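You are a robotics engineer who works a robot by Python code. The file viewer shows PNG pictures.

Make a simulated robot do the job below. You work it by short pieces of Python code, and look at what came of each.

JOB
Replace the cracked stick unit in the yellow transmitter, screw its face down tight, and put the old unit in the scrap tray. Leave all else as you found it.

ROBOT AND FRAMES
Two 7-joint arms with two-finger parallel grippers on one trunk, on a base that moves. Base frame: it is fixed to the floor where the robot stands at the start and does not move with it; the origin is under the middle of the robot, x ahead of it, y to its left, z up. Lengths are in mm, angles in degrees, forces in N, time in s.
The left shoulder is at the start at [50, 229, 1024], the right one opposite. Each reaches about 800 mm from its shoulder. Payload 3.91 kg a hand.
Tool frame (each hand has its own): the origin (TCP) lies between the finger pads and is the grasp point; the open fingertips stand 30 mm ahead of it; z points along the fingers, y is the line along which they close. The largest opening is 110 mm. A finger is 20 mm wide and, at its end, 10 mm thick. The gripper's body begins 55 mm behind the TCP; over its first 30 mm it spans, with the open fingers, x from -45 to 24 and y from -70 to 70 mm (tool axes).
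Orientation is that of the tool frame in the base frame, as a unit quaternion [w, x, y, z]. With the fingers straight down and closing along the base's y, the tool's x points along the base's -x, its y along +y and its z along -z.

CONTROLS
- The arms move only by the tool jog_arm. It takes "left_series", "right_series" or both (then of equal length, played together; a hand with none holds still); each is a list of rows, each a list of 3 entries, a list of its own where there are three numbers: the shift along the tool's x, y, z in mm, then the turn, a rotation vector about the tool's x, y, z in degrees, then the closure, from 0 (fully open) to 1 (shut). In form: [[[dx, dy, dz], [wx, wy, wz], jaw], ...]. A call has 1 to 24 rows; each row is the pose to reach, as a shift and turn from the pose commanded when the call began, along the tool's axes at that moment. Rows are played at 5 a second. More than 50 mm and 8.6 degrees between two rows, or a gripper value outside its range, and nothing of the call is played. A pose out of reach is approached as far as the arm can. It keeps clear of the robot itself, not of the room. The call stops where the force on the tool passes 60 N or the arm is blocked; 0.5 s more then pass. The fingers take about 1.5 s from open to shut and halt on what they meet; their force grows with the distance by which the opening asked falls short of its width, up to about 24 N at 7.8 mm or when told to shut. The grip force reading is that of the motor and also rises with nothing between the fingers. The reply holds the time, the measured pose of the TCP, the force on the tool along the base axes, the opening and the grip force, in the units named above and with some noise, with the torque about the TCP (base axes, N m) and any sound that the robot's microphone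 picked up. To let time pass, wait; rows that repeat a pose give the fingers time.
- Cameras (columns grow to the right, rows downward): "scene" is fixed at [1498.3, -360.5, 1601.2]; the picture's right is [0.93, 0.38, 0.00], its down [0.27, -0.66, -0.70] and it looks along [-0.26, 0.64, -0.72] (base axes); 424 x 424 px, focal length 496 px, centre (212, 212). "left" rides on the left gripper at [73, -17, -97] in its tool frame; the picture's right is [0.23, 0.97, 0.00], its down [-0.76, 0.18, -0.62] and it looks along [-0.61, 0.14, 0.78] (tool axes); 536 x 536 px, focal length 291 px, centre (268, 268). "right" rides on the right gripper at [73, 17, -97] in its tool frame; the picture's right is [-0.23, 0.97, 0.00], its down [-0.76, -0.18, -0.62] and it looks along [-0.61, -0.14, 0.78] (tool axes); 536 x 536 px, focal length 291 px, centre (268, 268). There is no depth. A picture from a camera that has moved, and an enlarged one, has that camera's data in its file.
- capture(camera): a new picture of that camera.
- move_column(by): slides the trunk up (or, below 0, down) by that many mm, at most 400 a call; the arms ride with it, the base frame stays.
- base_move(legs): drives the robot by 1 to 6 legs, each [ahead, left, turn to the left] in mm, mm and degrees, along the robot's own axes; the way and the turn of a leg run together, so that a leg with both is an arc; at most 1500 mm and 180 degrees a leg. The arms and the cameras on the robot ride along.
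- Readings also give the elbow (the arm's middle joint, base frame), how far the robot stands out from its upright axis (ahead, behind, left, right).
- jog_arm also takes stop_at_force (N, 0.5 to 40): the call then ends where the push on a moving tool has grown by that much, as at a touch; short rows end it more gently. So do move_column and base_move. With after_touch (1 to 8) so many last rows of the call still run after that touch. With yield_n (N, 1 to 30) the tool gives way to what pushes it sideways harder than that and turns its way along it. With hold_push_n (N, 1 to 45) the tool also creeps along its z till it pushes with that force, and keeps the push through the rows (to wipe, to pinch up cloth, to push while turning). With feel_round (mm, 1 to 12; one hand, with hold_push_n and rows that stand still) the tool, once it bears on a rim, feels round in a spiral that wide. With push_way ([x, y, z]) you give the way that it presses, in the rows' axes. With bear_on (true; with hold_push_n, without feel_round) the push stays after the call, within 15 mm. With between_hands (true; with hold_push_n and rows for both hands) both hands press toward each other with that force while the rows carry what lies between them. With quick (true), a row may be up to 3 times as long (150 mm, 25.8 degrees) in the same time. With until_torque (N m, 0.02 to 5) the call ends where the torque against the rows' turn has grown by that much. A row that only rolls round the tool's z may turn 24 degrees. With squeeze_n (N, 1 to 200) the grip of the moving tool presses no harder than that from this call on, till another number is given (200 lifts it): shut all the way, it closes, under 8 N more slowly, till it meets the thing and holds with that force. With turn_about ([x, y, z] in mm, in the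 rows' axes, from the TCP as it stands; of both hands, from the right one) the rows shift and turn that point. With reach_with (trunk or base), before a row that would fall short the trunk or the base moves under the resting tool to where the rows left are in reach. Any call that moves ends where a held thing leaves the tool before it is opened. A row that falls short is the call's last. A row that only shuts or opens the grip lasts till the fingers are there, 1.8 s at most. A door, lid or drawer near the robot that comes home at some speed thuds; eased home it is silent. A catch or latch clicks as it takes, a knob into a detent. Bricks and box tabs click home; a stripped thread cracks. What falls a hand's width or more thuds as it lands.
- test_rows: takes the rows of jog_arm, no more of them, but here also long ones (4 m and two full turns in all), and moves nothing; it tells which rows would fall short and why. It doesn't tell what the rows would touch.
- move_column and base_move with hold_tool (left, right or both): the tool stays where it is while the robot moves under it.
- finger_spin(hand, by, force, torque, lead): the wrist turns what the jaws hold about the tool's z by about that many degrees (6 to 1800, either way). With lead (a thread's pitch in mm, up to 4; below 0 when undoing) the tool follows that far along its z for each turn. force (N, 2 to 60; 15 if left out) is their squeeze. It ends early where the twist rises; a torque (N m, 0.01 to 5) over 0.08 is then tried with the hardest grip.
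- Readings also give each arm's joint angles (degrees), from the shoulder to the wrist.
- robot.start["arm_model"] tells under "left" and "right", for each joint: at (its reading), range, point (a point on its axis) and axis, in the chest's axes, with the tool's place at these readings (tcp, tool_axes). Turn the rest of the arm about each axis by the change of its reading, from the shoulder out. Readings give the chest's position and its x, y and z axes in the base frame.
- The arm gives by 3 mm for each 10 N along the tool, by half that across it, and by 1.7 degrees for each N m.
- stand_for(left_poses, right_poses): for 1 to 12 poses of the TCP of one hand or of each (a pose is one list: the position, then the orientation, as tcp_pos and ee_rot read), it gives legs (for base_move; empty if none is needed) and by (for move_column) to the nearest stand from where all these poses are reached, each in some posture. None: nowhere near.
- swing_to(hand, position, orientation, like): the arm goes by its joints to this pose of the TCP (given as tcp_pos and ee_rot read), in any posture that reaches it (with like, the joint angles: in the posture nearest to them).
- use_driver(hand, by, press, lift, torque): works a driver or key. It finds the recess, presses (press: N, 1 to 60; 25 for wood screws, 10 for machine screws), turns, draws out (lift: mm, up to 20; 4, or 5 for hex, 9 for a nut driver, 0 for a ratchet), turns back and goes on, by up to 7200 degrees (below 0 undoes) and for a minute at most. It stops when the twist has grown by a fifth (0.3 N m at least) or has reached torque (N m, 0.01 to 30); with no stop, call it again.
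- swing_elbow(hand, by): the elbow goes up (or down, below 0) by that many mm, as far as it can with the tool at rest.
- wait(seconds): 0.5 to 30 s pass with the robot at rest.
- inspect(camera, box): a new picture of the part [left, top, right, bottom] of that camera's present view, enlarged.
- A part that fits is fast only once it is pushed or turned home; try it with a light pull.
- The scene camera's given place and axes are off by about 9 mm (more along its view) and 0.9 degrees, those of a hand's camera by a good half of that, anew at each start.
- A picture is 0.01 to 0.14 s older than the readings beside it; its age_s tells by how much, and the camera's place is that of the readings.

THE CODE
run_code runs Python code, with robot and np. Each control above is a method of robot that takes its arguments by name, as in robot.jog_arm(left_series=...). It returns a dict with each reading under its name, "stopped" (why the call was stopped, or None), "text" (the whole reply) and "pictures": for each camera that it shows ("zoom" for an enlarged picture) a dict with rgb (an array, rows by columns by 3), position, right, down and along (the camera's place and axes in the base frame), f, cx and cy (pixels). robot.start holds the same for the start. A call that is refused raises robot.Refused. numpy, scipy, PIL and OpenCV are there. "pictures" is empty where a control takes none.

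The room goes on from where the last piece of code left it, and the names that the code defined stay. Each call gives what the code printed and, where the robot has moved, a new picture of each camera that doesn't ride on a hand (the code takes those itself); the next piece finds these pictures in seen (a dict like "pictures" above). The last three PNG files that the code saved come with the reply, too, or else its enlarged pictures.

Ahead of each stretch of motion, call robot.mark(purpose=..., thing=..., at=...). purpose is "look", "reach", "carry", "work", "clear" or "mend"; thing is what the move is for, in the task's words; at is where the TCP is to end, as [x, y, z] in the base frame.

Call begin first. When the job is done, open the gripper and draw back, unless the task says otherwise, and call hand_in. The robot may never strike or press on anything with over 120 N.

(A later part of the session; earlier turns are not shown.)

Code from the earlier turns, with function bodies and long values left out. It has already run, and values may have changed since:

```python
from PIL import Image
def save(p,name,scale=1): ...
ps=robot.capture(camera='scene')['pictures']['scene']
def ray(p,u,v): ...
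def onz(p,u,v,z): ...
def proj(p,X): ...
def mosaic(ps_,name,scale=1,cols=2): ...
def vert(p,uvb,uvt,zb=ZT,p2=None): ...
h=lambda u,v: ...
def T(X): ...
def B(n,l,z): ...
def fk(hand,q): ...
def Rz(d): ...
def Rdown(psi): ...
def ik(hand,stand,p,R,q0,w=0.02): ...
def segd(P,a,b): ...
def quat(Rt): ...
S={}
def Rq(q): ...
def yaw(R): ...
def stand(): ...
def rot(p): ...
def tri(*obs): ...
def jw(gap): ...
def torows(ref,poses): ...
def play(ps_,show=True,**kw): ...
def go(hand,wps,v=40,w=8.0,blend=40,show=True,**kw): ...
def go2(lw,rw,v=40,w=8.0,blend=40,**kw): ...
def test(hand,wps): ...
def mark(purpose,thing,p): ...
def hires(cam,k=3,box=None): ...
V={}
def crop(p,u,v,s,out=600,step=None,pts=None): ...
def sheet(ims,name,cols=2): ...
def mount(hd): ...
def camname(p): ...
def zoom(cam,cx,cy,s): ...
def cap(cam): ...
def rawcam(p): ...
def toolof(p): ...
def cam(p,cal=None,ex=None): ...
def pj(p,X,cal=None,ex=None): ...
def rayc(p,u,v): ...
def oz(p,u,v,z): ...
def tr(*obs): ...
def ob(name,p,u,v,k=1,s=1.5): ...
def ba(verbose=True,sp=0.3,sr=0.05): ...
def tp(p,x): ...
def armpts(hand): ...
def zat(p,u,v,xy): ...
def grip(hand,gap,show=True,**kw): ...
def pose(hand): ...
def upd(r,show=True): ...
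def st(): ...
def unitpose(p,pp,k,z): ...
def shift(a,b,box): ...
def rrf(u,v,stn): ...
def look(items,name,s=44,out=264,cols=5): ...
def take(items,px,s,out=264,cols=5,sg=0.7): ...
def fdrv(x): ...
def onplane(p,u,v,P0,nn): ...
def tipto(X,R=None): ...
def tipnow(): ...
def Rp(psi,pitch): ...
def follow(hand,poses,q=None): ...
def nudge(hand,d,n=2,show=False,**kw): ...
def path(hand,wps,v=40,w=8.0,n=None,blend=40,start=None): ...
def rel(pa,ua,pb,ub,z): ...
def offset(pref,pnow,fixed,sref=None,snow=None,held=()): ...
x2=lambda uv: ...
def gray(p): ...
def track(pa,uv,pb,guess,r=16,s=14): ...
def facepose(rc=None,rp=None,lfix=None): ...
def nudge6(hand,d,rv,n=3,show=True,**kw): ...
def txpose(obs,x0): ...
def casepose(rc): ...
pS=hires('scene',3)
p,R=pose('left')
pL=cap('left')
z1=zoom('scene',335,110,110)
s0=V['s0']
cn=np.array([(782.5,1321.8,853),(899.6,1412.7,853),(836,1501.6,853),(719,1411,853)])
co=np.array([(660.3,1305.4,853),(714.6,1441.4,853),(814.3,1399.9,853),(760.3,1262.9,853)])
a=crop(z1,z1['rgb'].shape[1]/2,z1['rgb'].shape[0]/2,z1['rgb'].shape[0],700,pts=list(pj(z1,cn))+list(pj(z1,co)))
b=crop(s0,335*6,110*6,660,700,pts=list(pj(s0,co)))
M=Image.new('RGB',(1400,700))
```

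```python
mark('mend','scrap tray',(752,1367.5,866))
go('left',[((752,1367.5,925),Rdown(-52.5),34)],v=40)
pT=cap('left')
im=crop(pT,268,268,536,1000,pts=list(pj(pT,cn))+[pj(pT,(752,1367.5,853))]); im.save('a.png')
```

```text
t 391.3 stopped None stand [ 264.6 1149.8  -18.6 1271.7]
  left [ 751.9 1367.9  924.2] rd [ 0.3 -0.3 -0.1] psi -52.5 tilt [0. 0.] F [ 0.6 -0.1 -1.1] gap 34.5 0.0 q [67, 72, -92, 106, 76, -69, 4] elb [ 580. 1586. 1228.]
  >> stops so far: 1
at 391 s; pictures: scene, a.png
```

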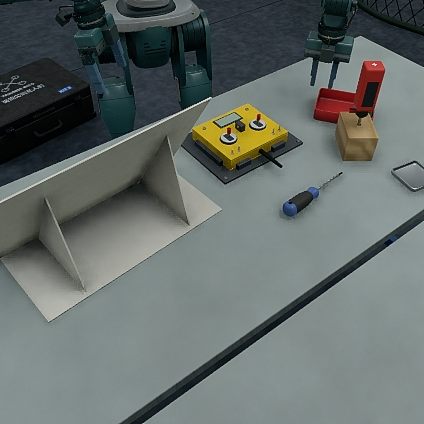

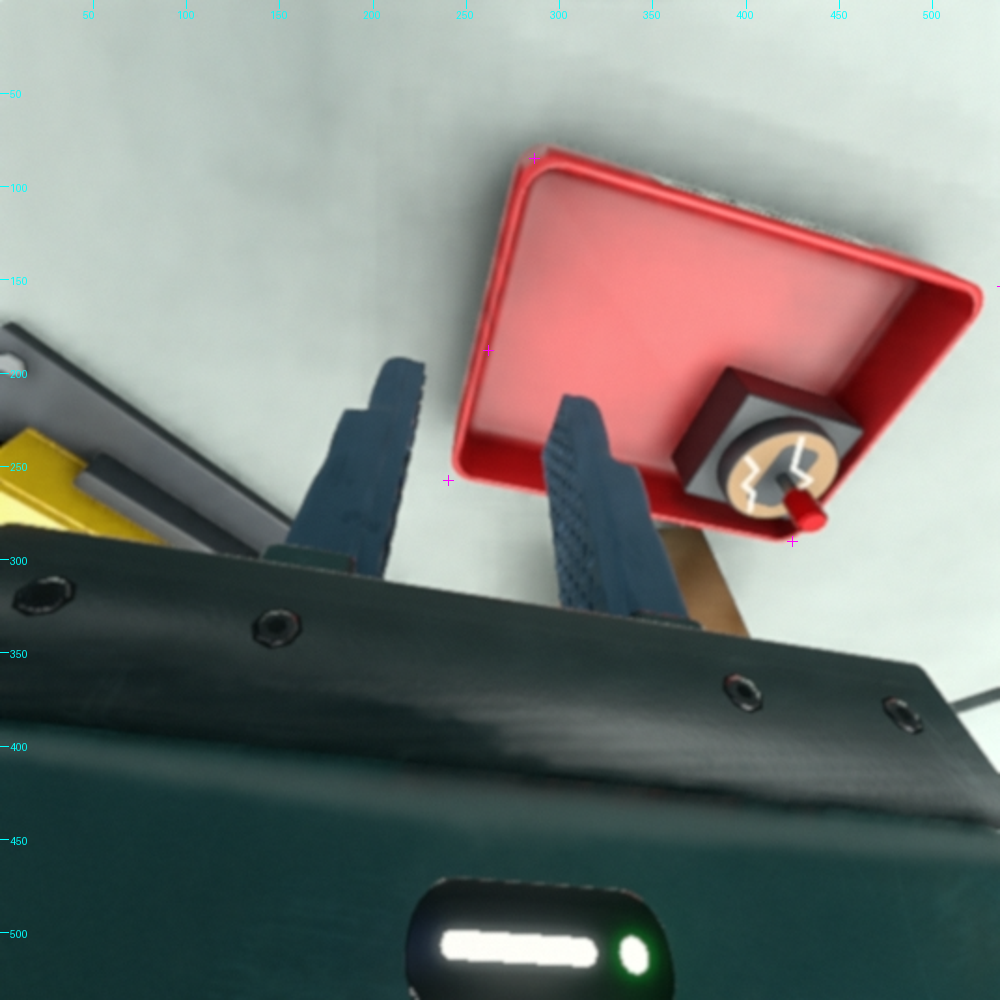

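```python
k=536/1000
A=oz(pT,521*k,200*k,853); Bq=oz(pT,461*k,440*k,853)
C=oz(pT,570*k,166*k,853); D=oz(pT,950*k,281*k,853)
print(A,Bq,np.degrees(np.arctan2(*(Bq-A)[1::-1])), C,D,np.degrees(np.arctan2(*(D-C)[1::-1])))
u=(Bq-A)/np.linalg.norm(Bq-A); X=np.array([752,1367.5,853]); foot=A+u*((X-A)@u); print(foot)
```

```text
[ 724.4 1402.4  853. ] [ 771.9 1337.7  853. ] -53.70613794088008 [ 726.4 1417.5  853. ] [ 823.9 1489.5  853. ] 36.44893481634716
[ 750.7 1366.6  853. ]
at 391 s; pictures: none, as the robot has not moved
```

```python
mark('mend','scrap tray',(750.7,1366.6,862))
r=go('left',[((750.7,1366.6,862),Rdown(-53.4),24)],v=22)
if not r['stopped']:
    grip('left',0)
pG=cap('left'); save(pG,'a.png',1.6)
```

```text
t 392.7 stopped None stand [ 264.6 1149.9  -18.6 1271.5]
  left [ 751.7 1366.   861.8] rd [-1.4  0.4 -0.1] psi -53.4 tilt [-0.1 -0. ] F [0.  0.4 0. ] gap 25.5 0.1 q [63, 66, -97, 99, 72, -60, 3] elb [ 594. 1573. 1205.]
  >> stops so far: 1
t 393.5 stopped None stand [ 264.6 1149.8  -18.6 1271.5]
  left [ 751.9 1365.9  861.7] rd [-1.3  0.3 -0.1] psi -53.4 tilt [-0.1 -0. ] F [ 0.4  0.1 -0.5] gap 2.3 23.9 q [63, 66, -97, 99, 72, -60, 3] elb [ 594. 1573. 1205.]
  >> left_mean force: [0.36, -0.08, -0.35]
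  >> stops so far: 1
at 394 s; pictures: scene, a.png
```

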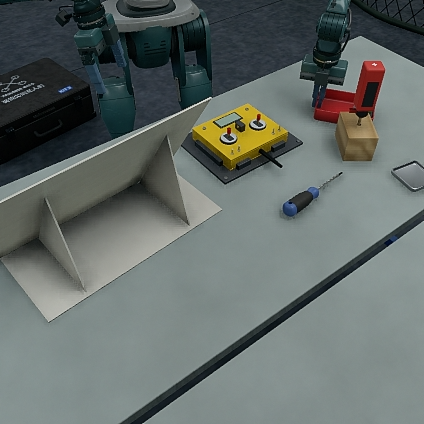

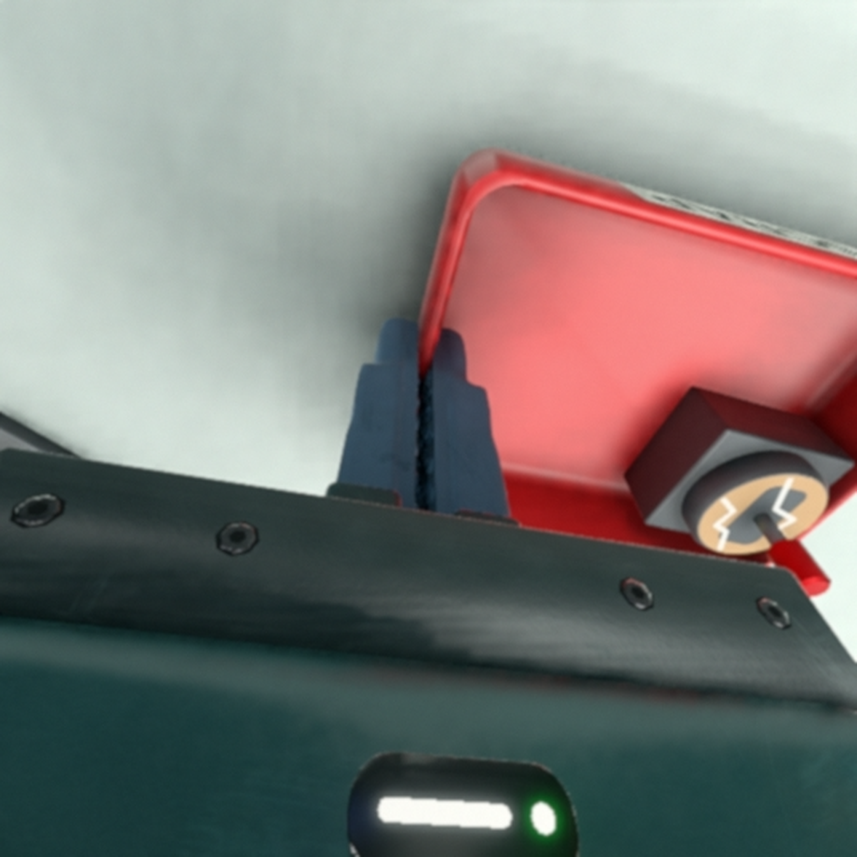

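```python
p,R=pose('left')
tgt=np.array([710.8,1285.2,p[2]+0.3])
mark('mend','scrap tray',tgt)
a=p+(tgt-p)*0.06; a[2]=p[2]+6
b=p+(tgt-p)*0.96; b[2]=p[2]+6
r=go('left',[(a,Rdown(-51.5),None),(b,Rdown(-23.2),None),(tgt,Rdown(-22.0),None)],v=9,w=3.5,blend=6)
pG=cap('left'); save(pG,'a.png',1.6)
z1=zoom('scene',315,110,110)
a=crop(z1,212,212,424,700,pts=list(pj(z1,co)))
b=crop(s0,315*6,110*6,660,700,pts=list(pj(s0,co)))
M=Image.new('RGB',(1400,700)); M.paste(a,(0,0)); M.paste(b,(700,0)); M.save('b.png')
```

```text
t 396.5 stopped None stand [ 264.7 1149.7  -18.6 1271.5]
  left [ 709.4 1286.6  862.6] rd [ 0.4 -1.9 -1.6] psi -22.3 tilt [0.2 0. ] F [-0.4  0.  -1.3] gap 2.3 23.7 q [59, 58, -94, 107, 64, -67, 51] elb [ 613. 1540. 1179.]
  >> stops so far: 1
at 397 s; pictures: scene, a.png, b.png
```

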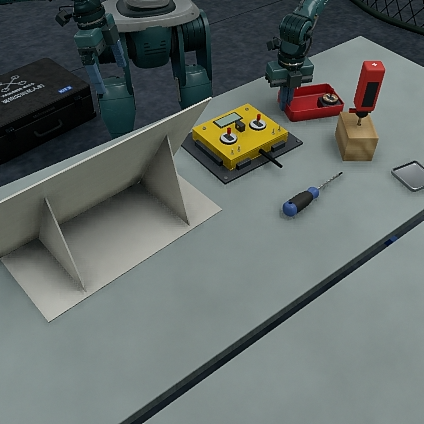

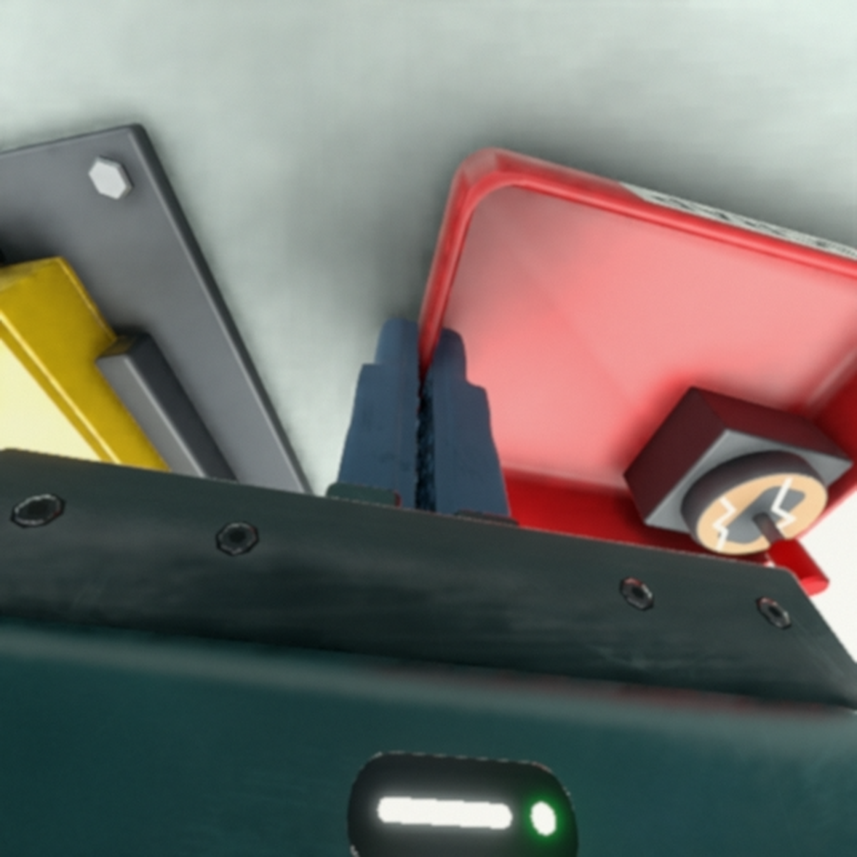

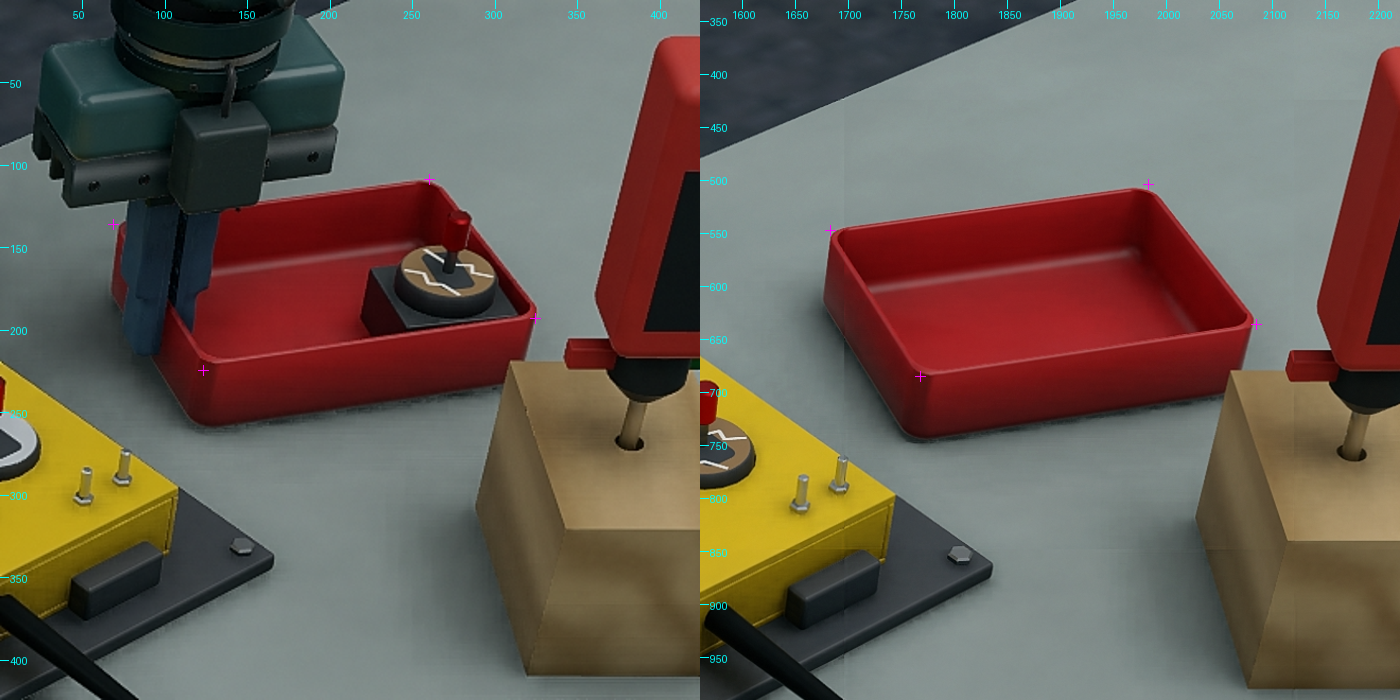

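```python
p,R=pose('left')
end=(645,1290,1020)
wps=[((p[0],p[1],925),None,24),(end,None,110)]
test('left',wps)
mark('clear','scrap tray',end)
grip('left',24)
r=go('left',wps,v=25)
pE=cap('left'); save(pE,'a.png',1.6)
pS=hires('scene',3,(172,30,252)); save(pS,'b.png')
Image.fromarray(np.asarray(s0['rgb']).astype(np.uint8)).crop((172*6,30*6,424*6,282*6)).resize((1272,1272),Image.LANCZOS).save('c2.png')
```

```text
every row is in reach
t 397.3 stopped None stand [ 264.6 1149.8  -18.6 1271.5]
  left [ 710.2 1287.4  862.1] rd [-0.4 -2.7 -1.2] psi -22.1 tilt [0.2 0.1] F [-0.7  0.2 -0.1] gap 24.5 0.0 q [59, 58, -94, 107, 64, -67, 51] elb [ 613. 1540. 1179.]
  >> left_mean force: [-0.01, 0.03, -0.25]
  >> stops so far: 1
t 399.6 stopped None stand [ 264.7 1148.3  -18.6 1272.4]
  left [ 647.  1288.4 1020.6] rd [-2.8 -1.1 -0.4] psi -21.9 tilt [0.2 0.4] F [-0.2 -0.6  0.3] gap 109.6 0.0 q [72, 70, -85, 134, 77, -86, 61] elb [ 589. 1580. 1234.]
  >> stops so far: 1
at 400 s; pictures: scene, a.png, b.png, c2.png
```

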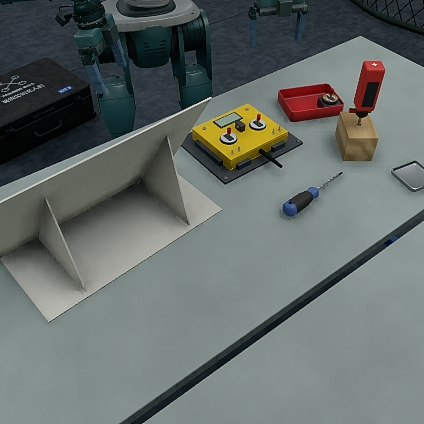

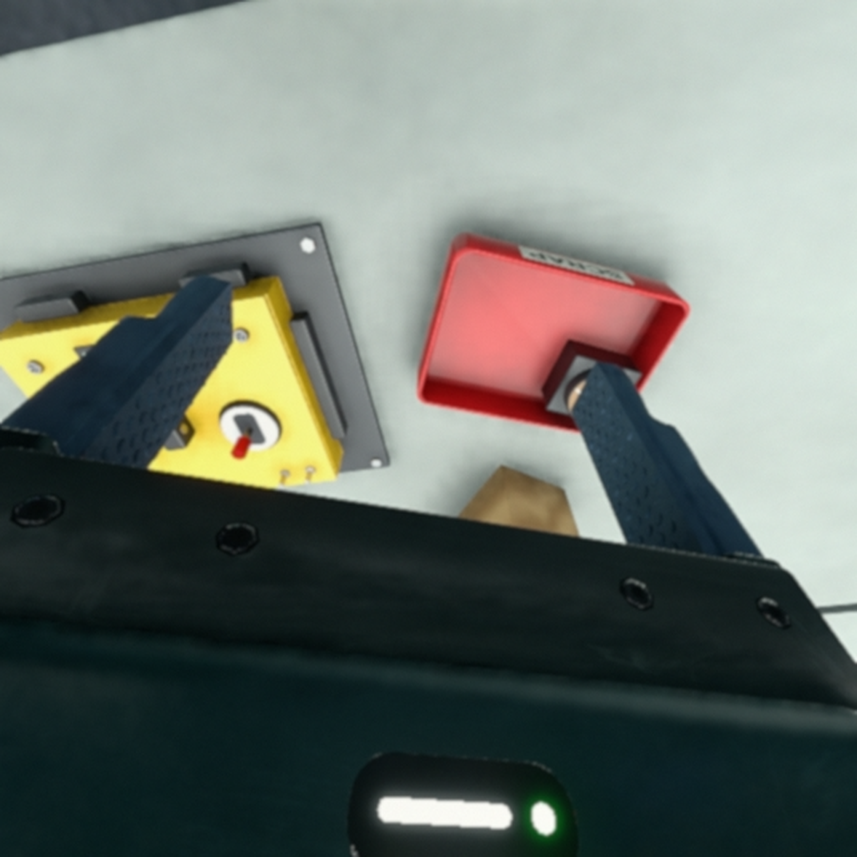

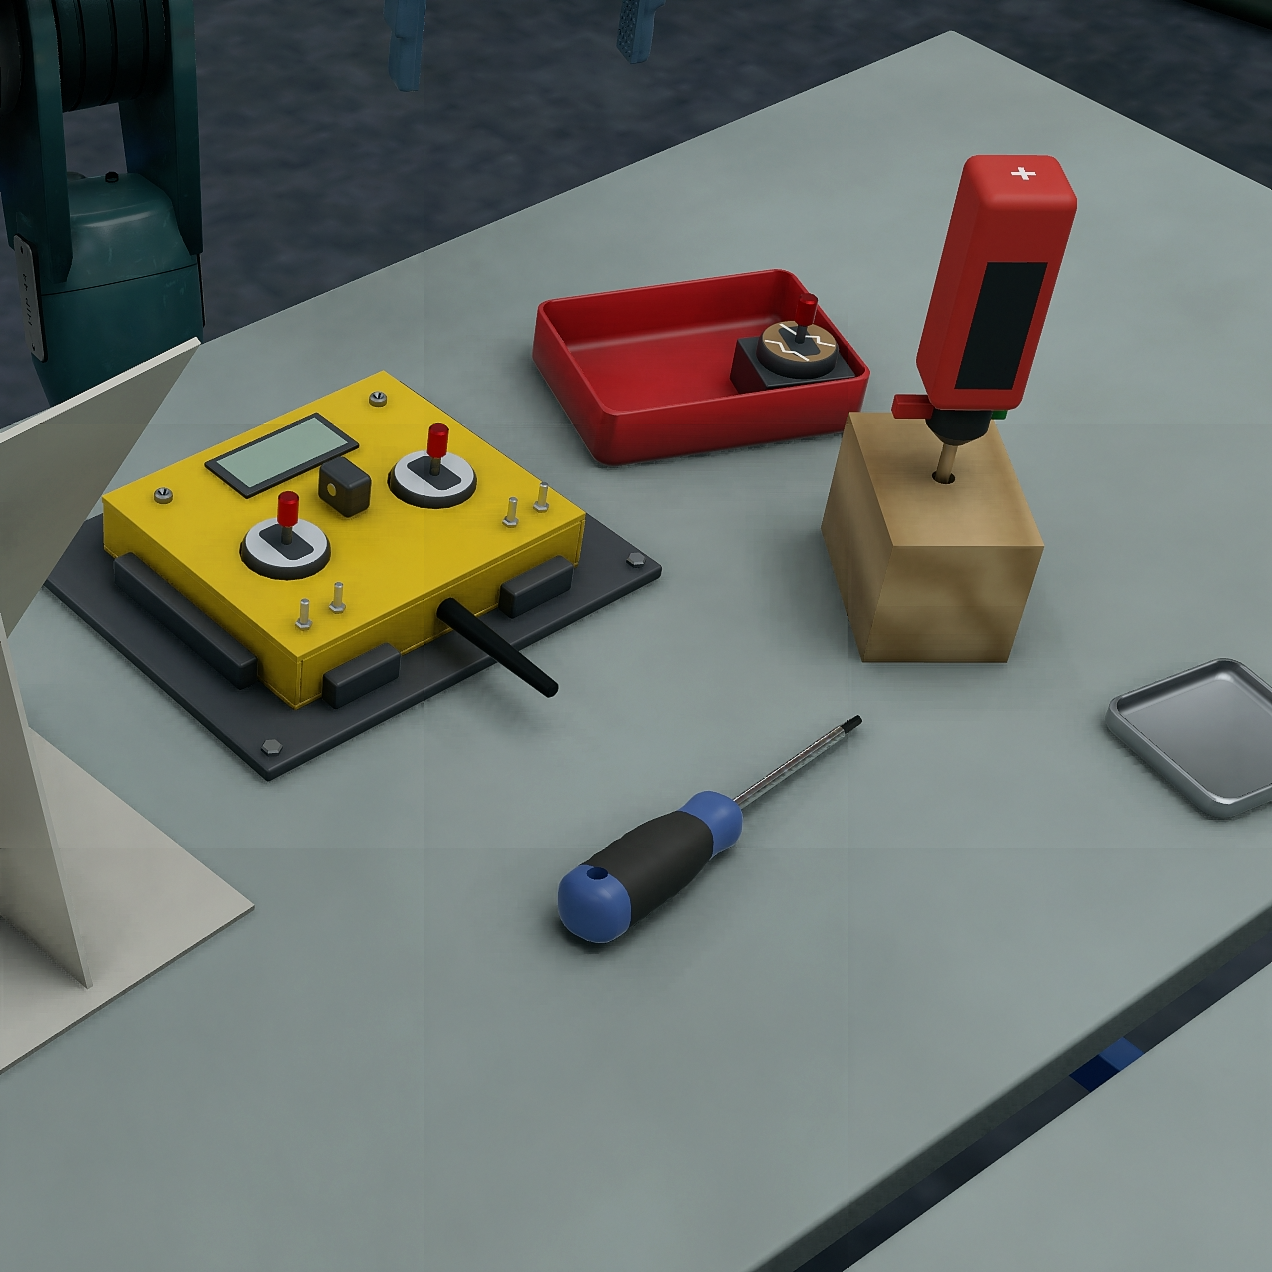

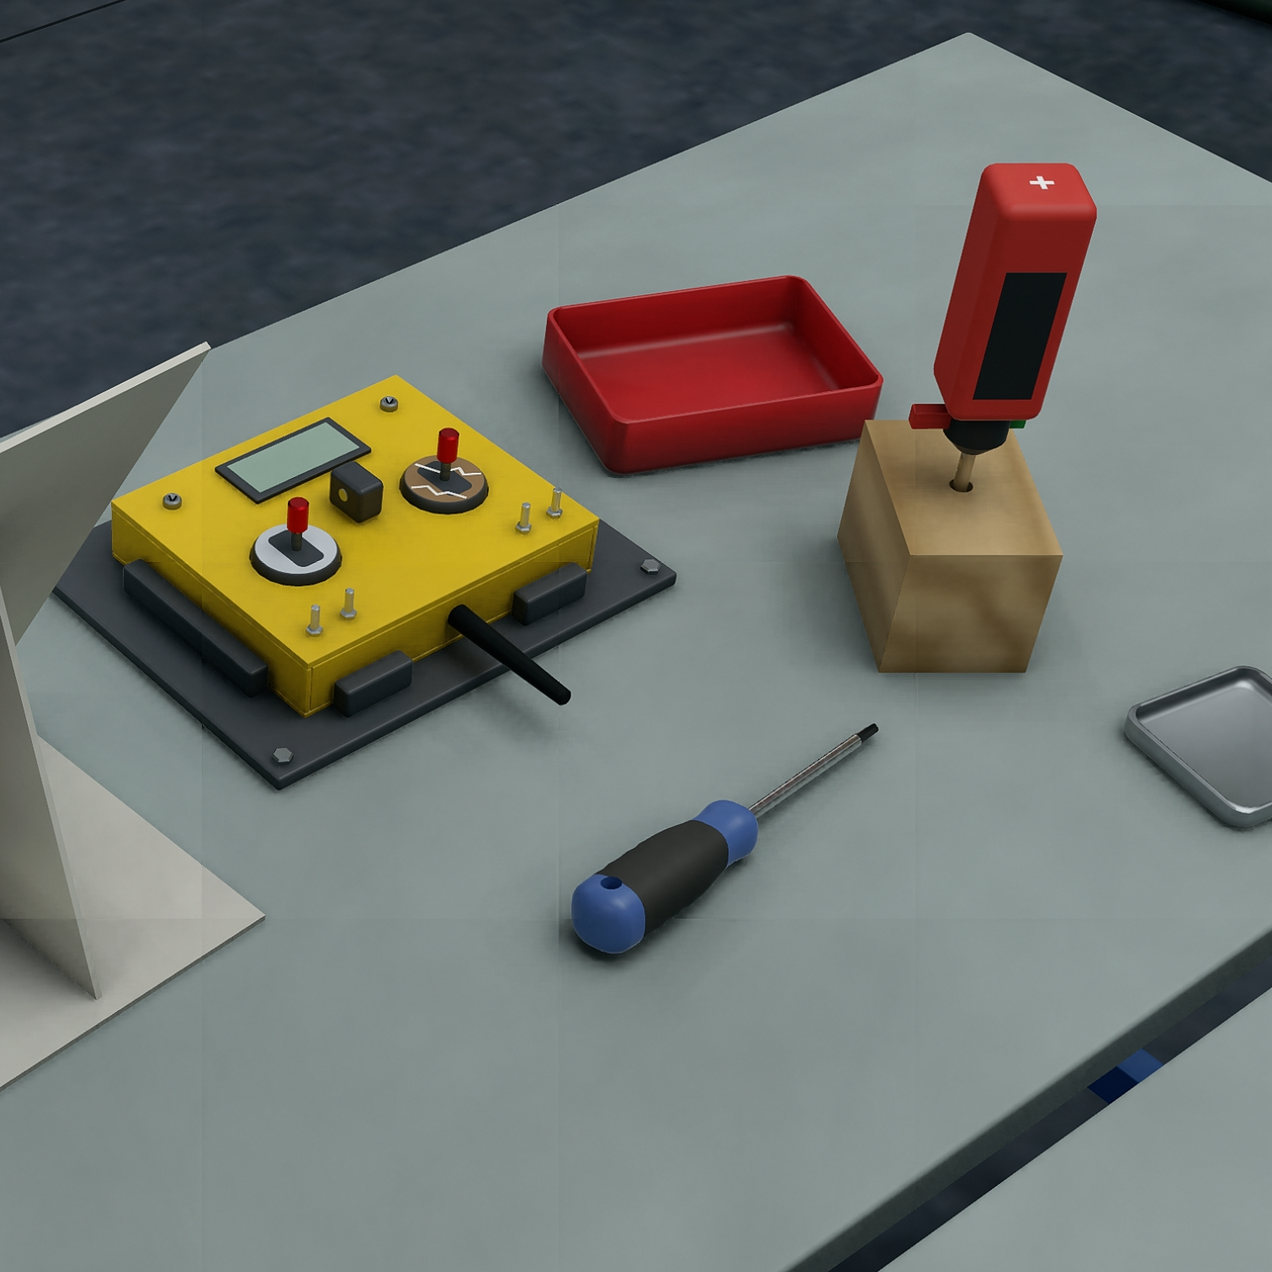

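```python
ims=[]
pts={'r':oz(pS,163,495,862),'l':oz(pS,378,399,862),'u':oz(pS,433,478,862)}
M=Image.new('RGB',(1350,900))
for i,(k_,X) in enumerate(pts.items()):
    u,v=pj(ps,X)
    z=zoom('scene',int(u),int(v),70)
    a=pj(z,X); b=pj(s0,X); sz=140 if k_=='u' else 100
    M.paste(crop(z,a[0],a[1],sz,450,pts=[a+[20,0]]),(450*i,0)); M.paste(crop(s0,b[0],b[1],sz,450,pts=[b+[20,0]]),(450*i,450))
M.save('a.png')
pR=hires('right',2); save(pR,'b.png')
print(pose('right')[0], {k:v for k,v in S.items() if 'open' in k or 'gap' in k})
```

```text
[519.9 884.2 998.6] {'left_finger_gap': 109.6, 'right_finger_gap': 110.0}
at 400 s; pictures: a.png, b.png
```

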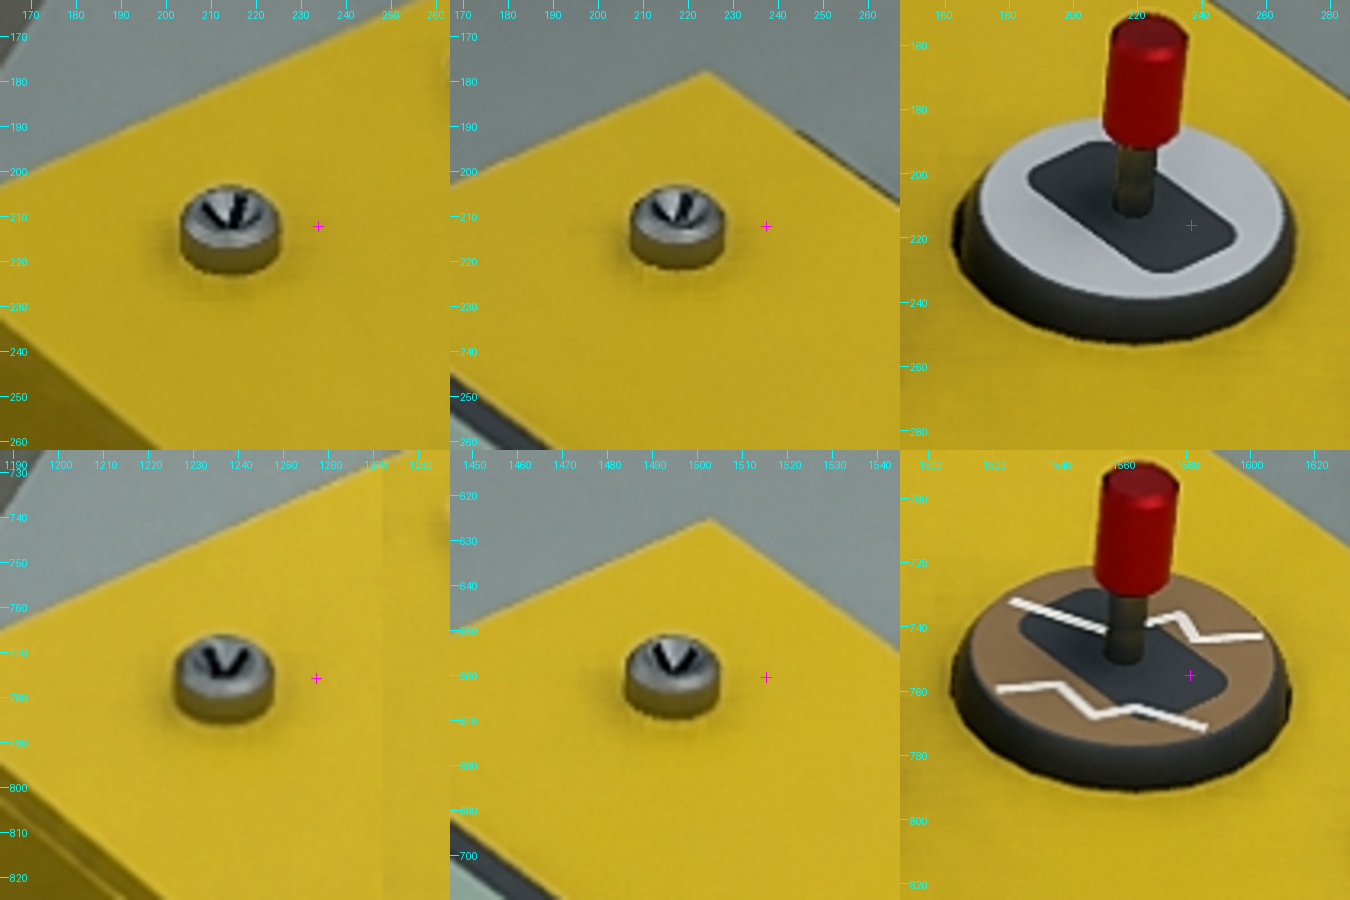

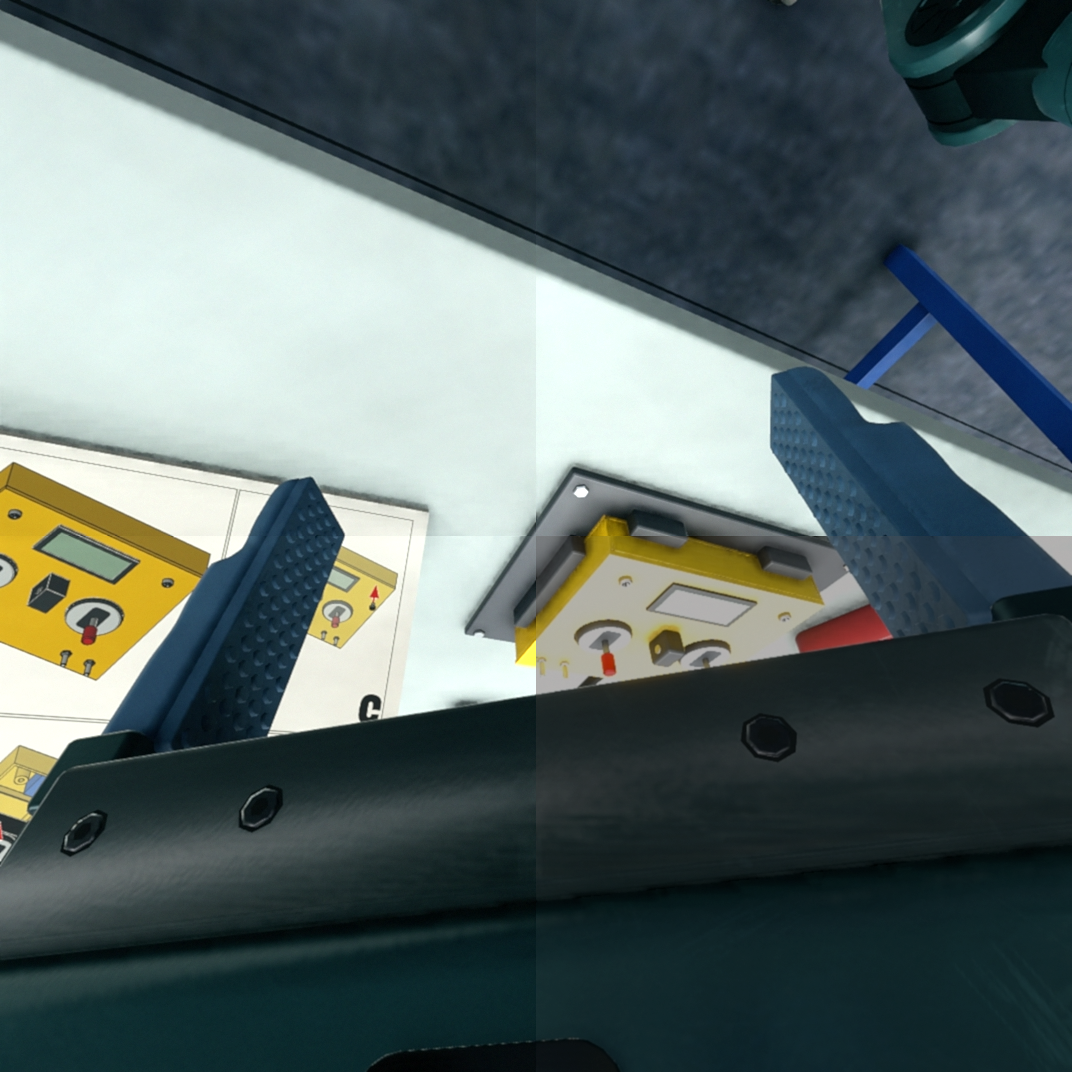

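Request:
hand_in()

```text
Handed in.
```

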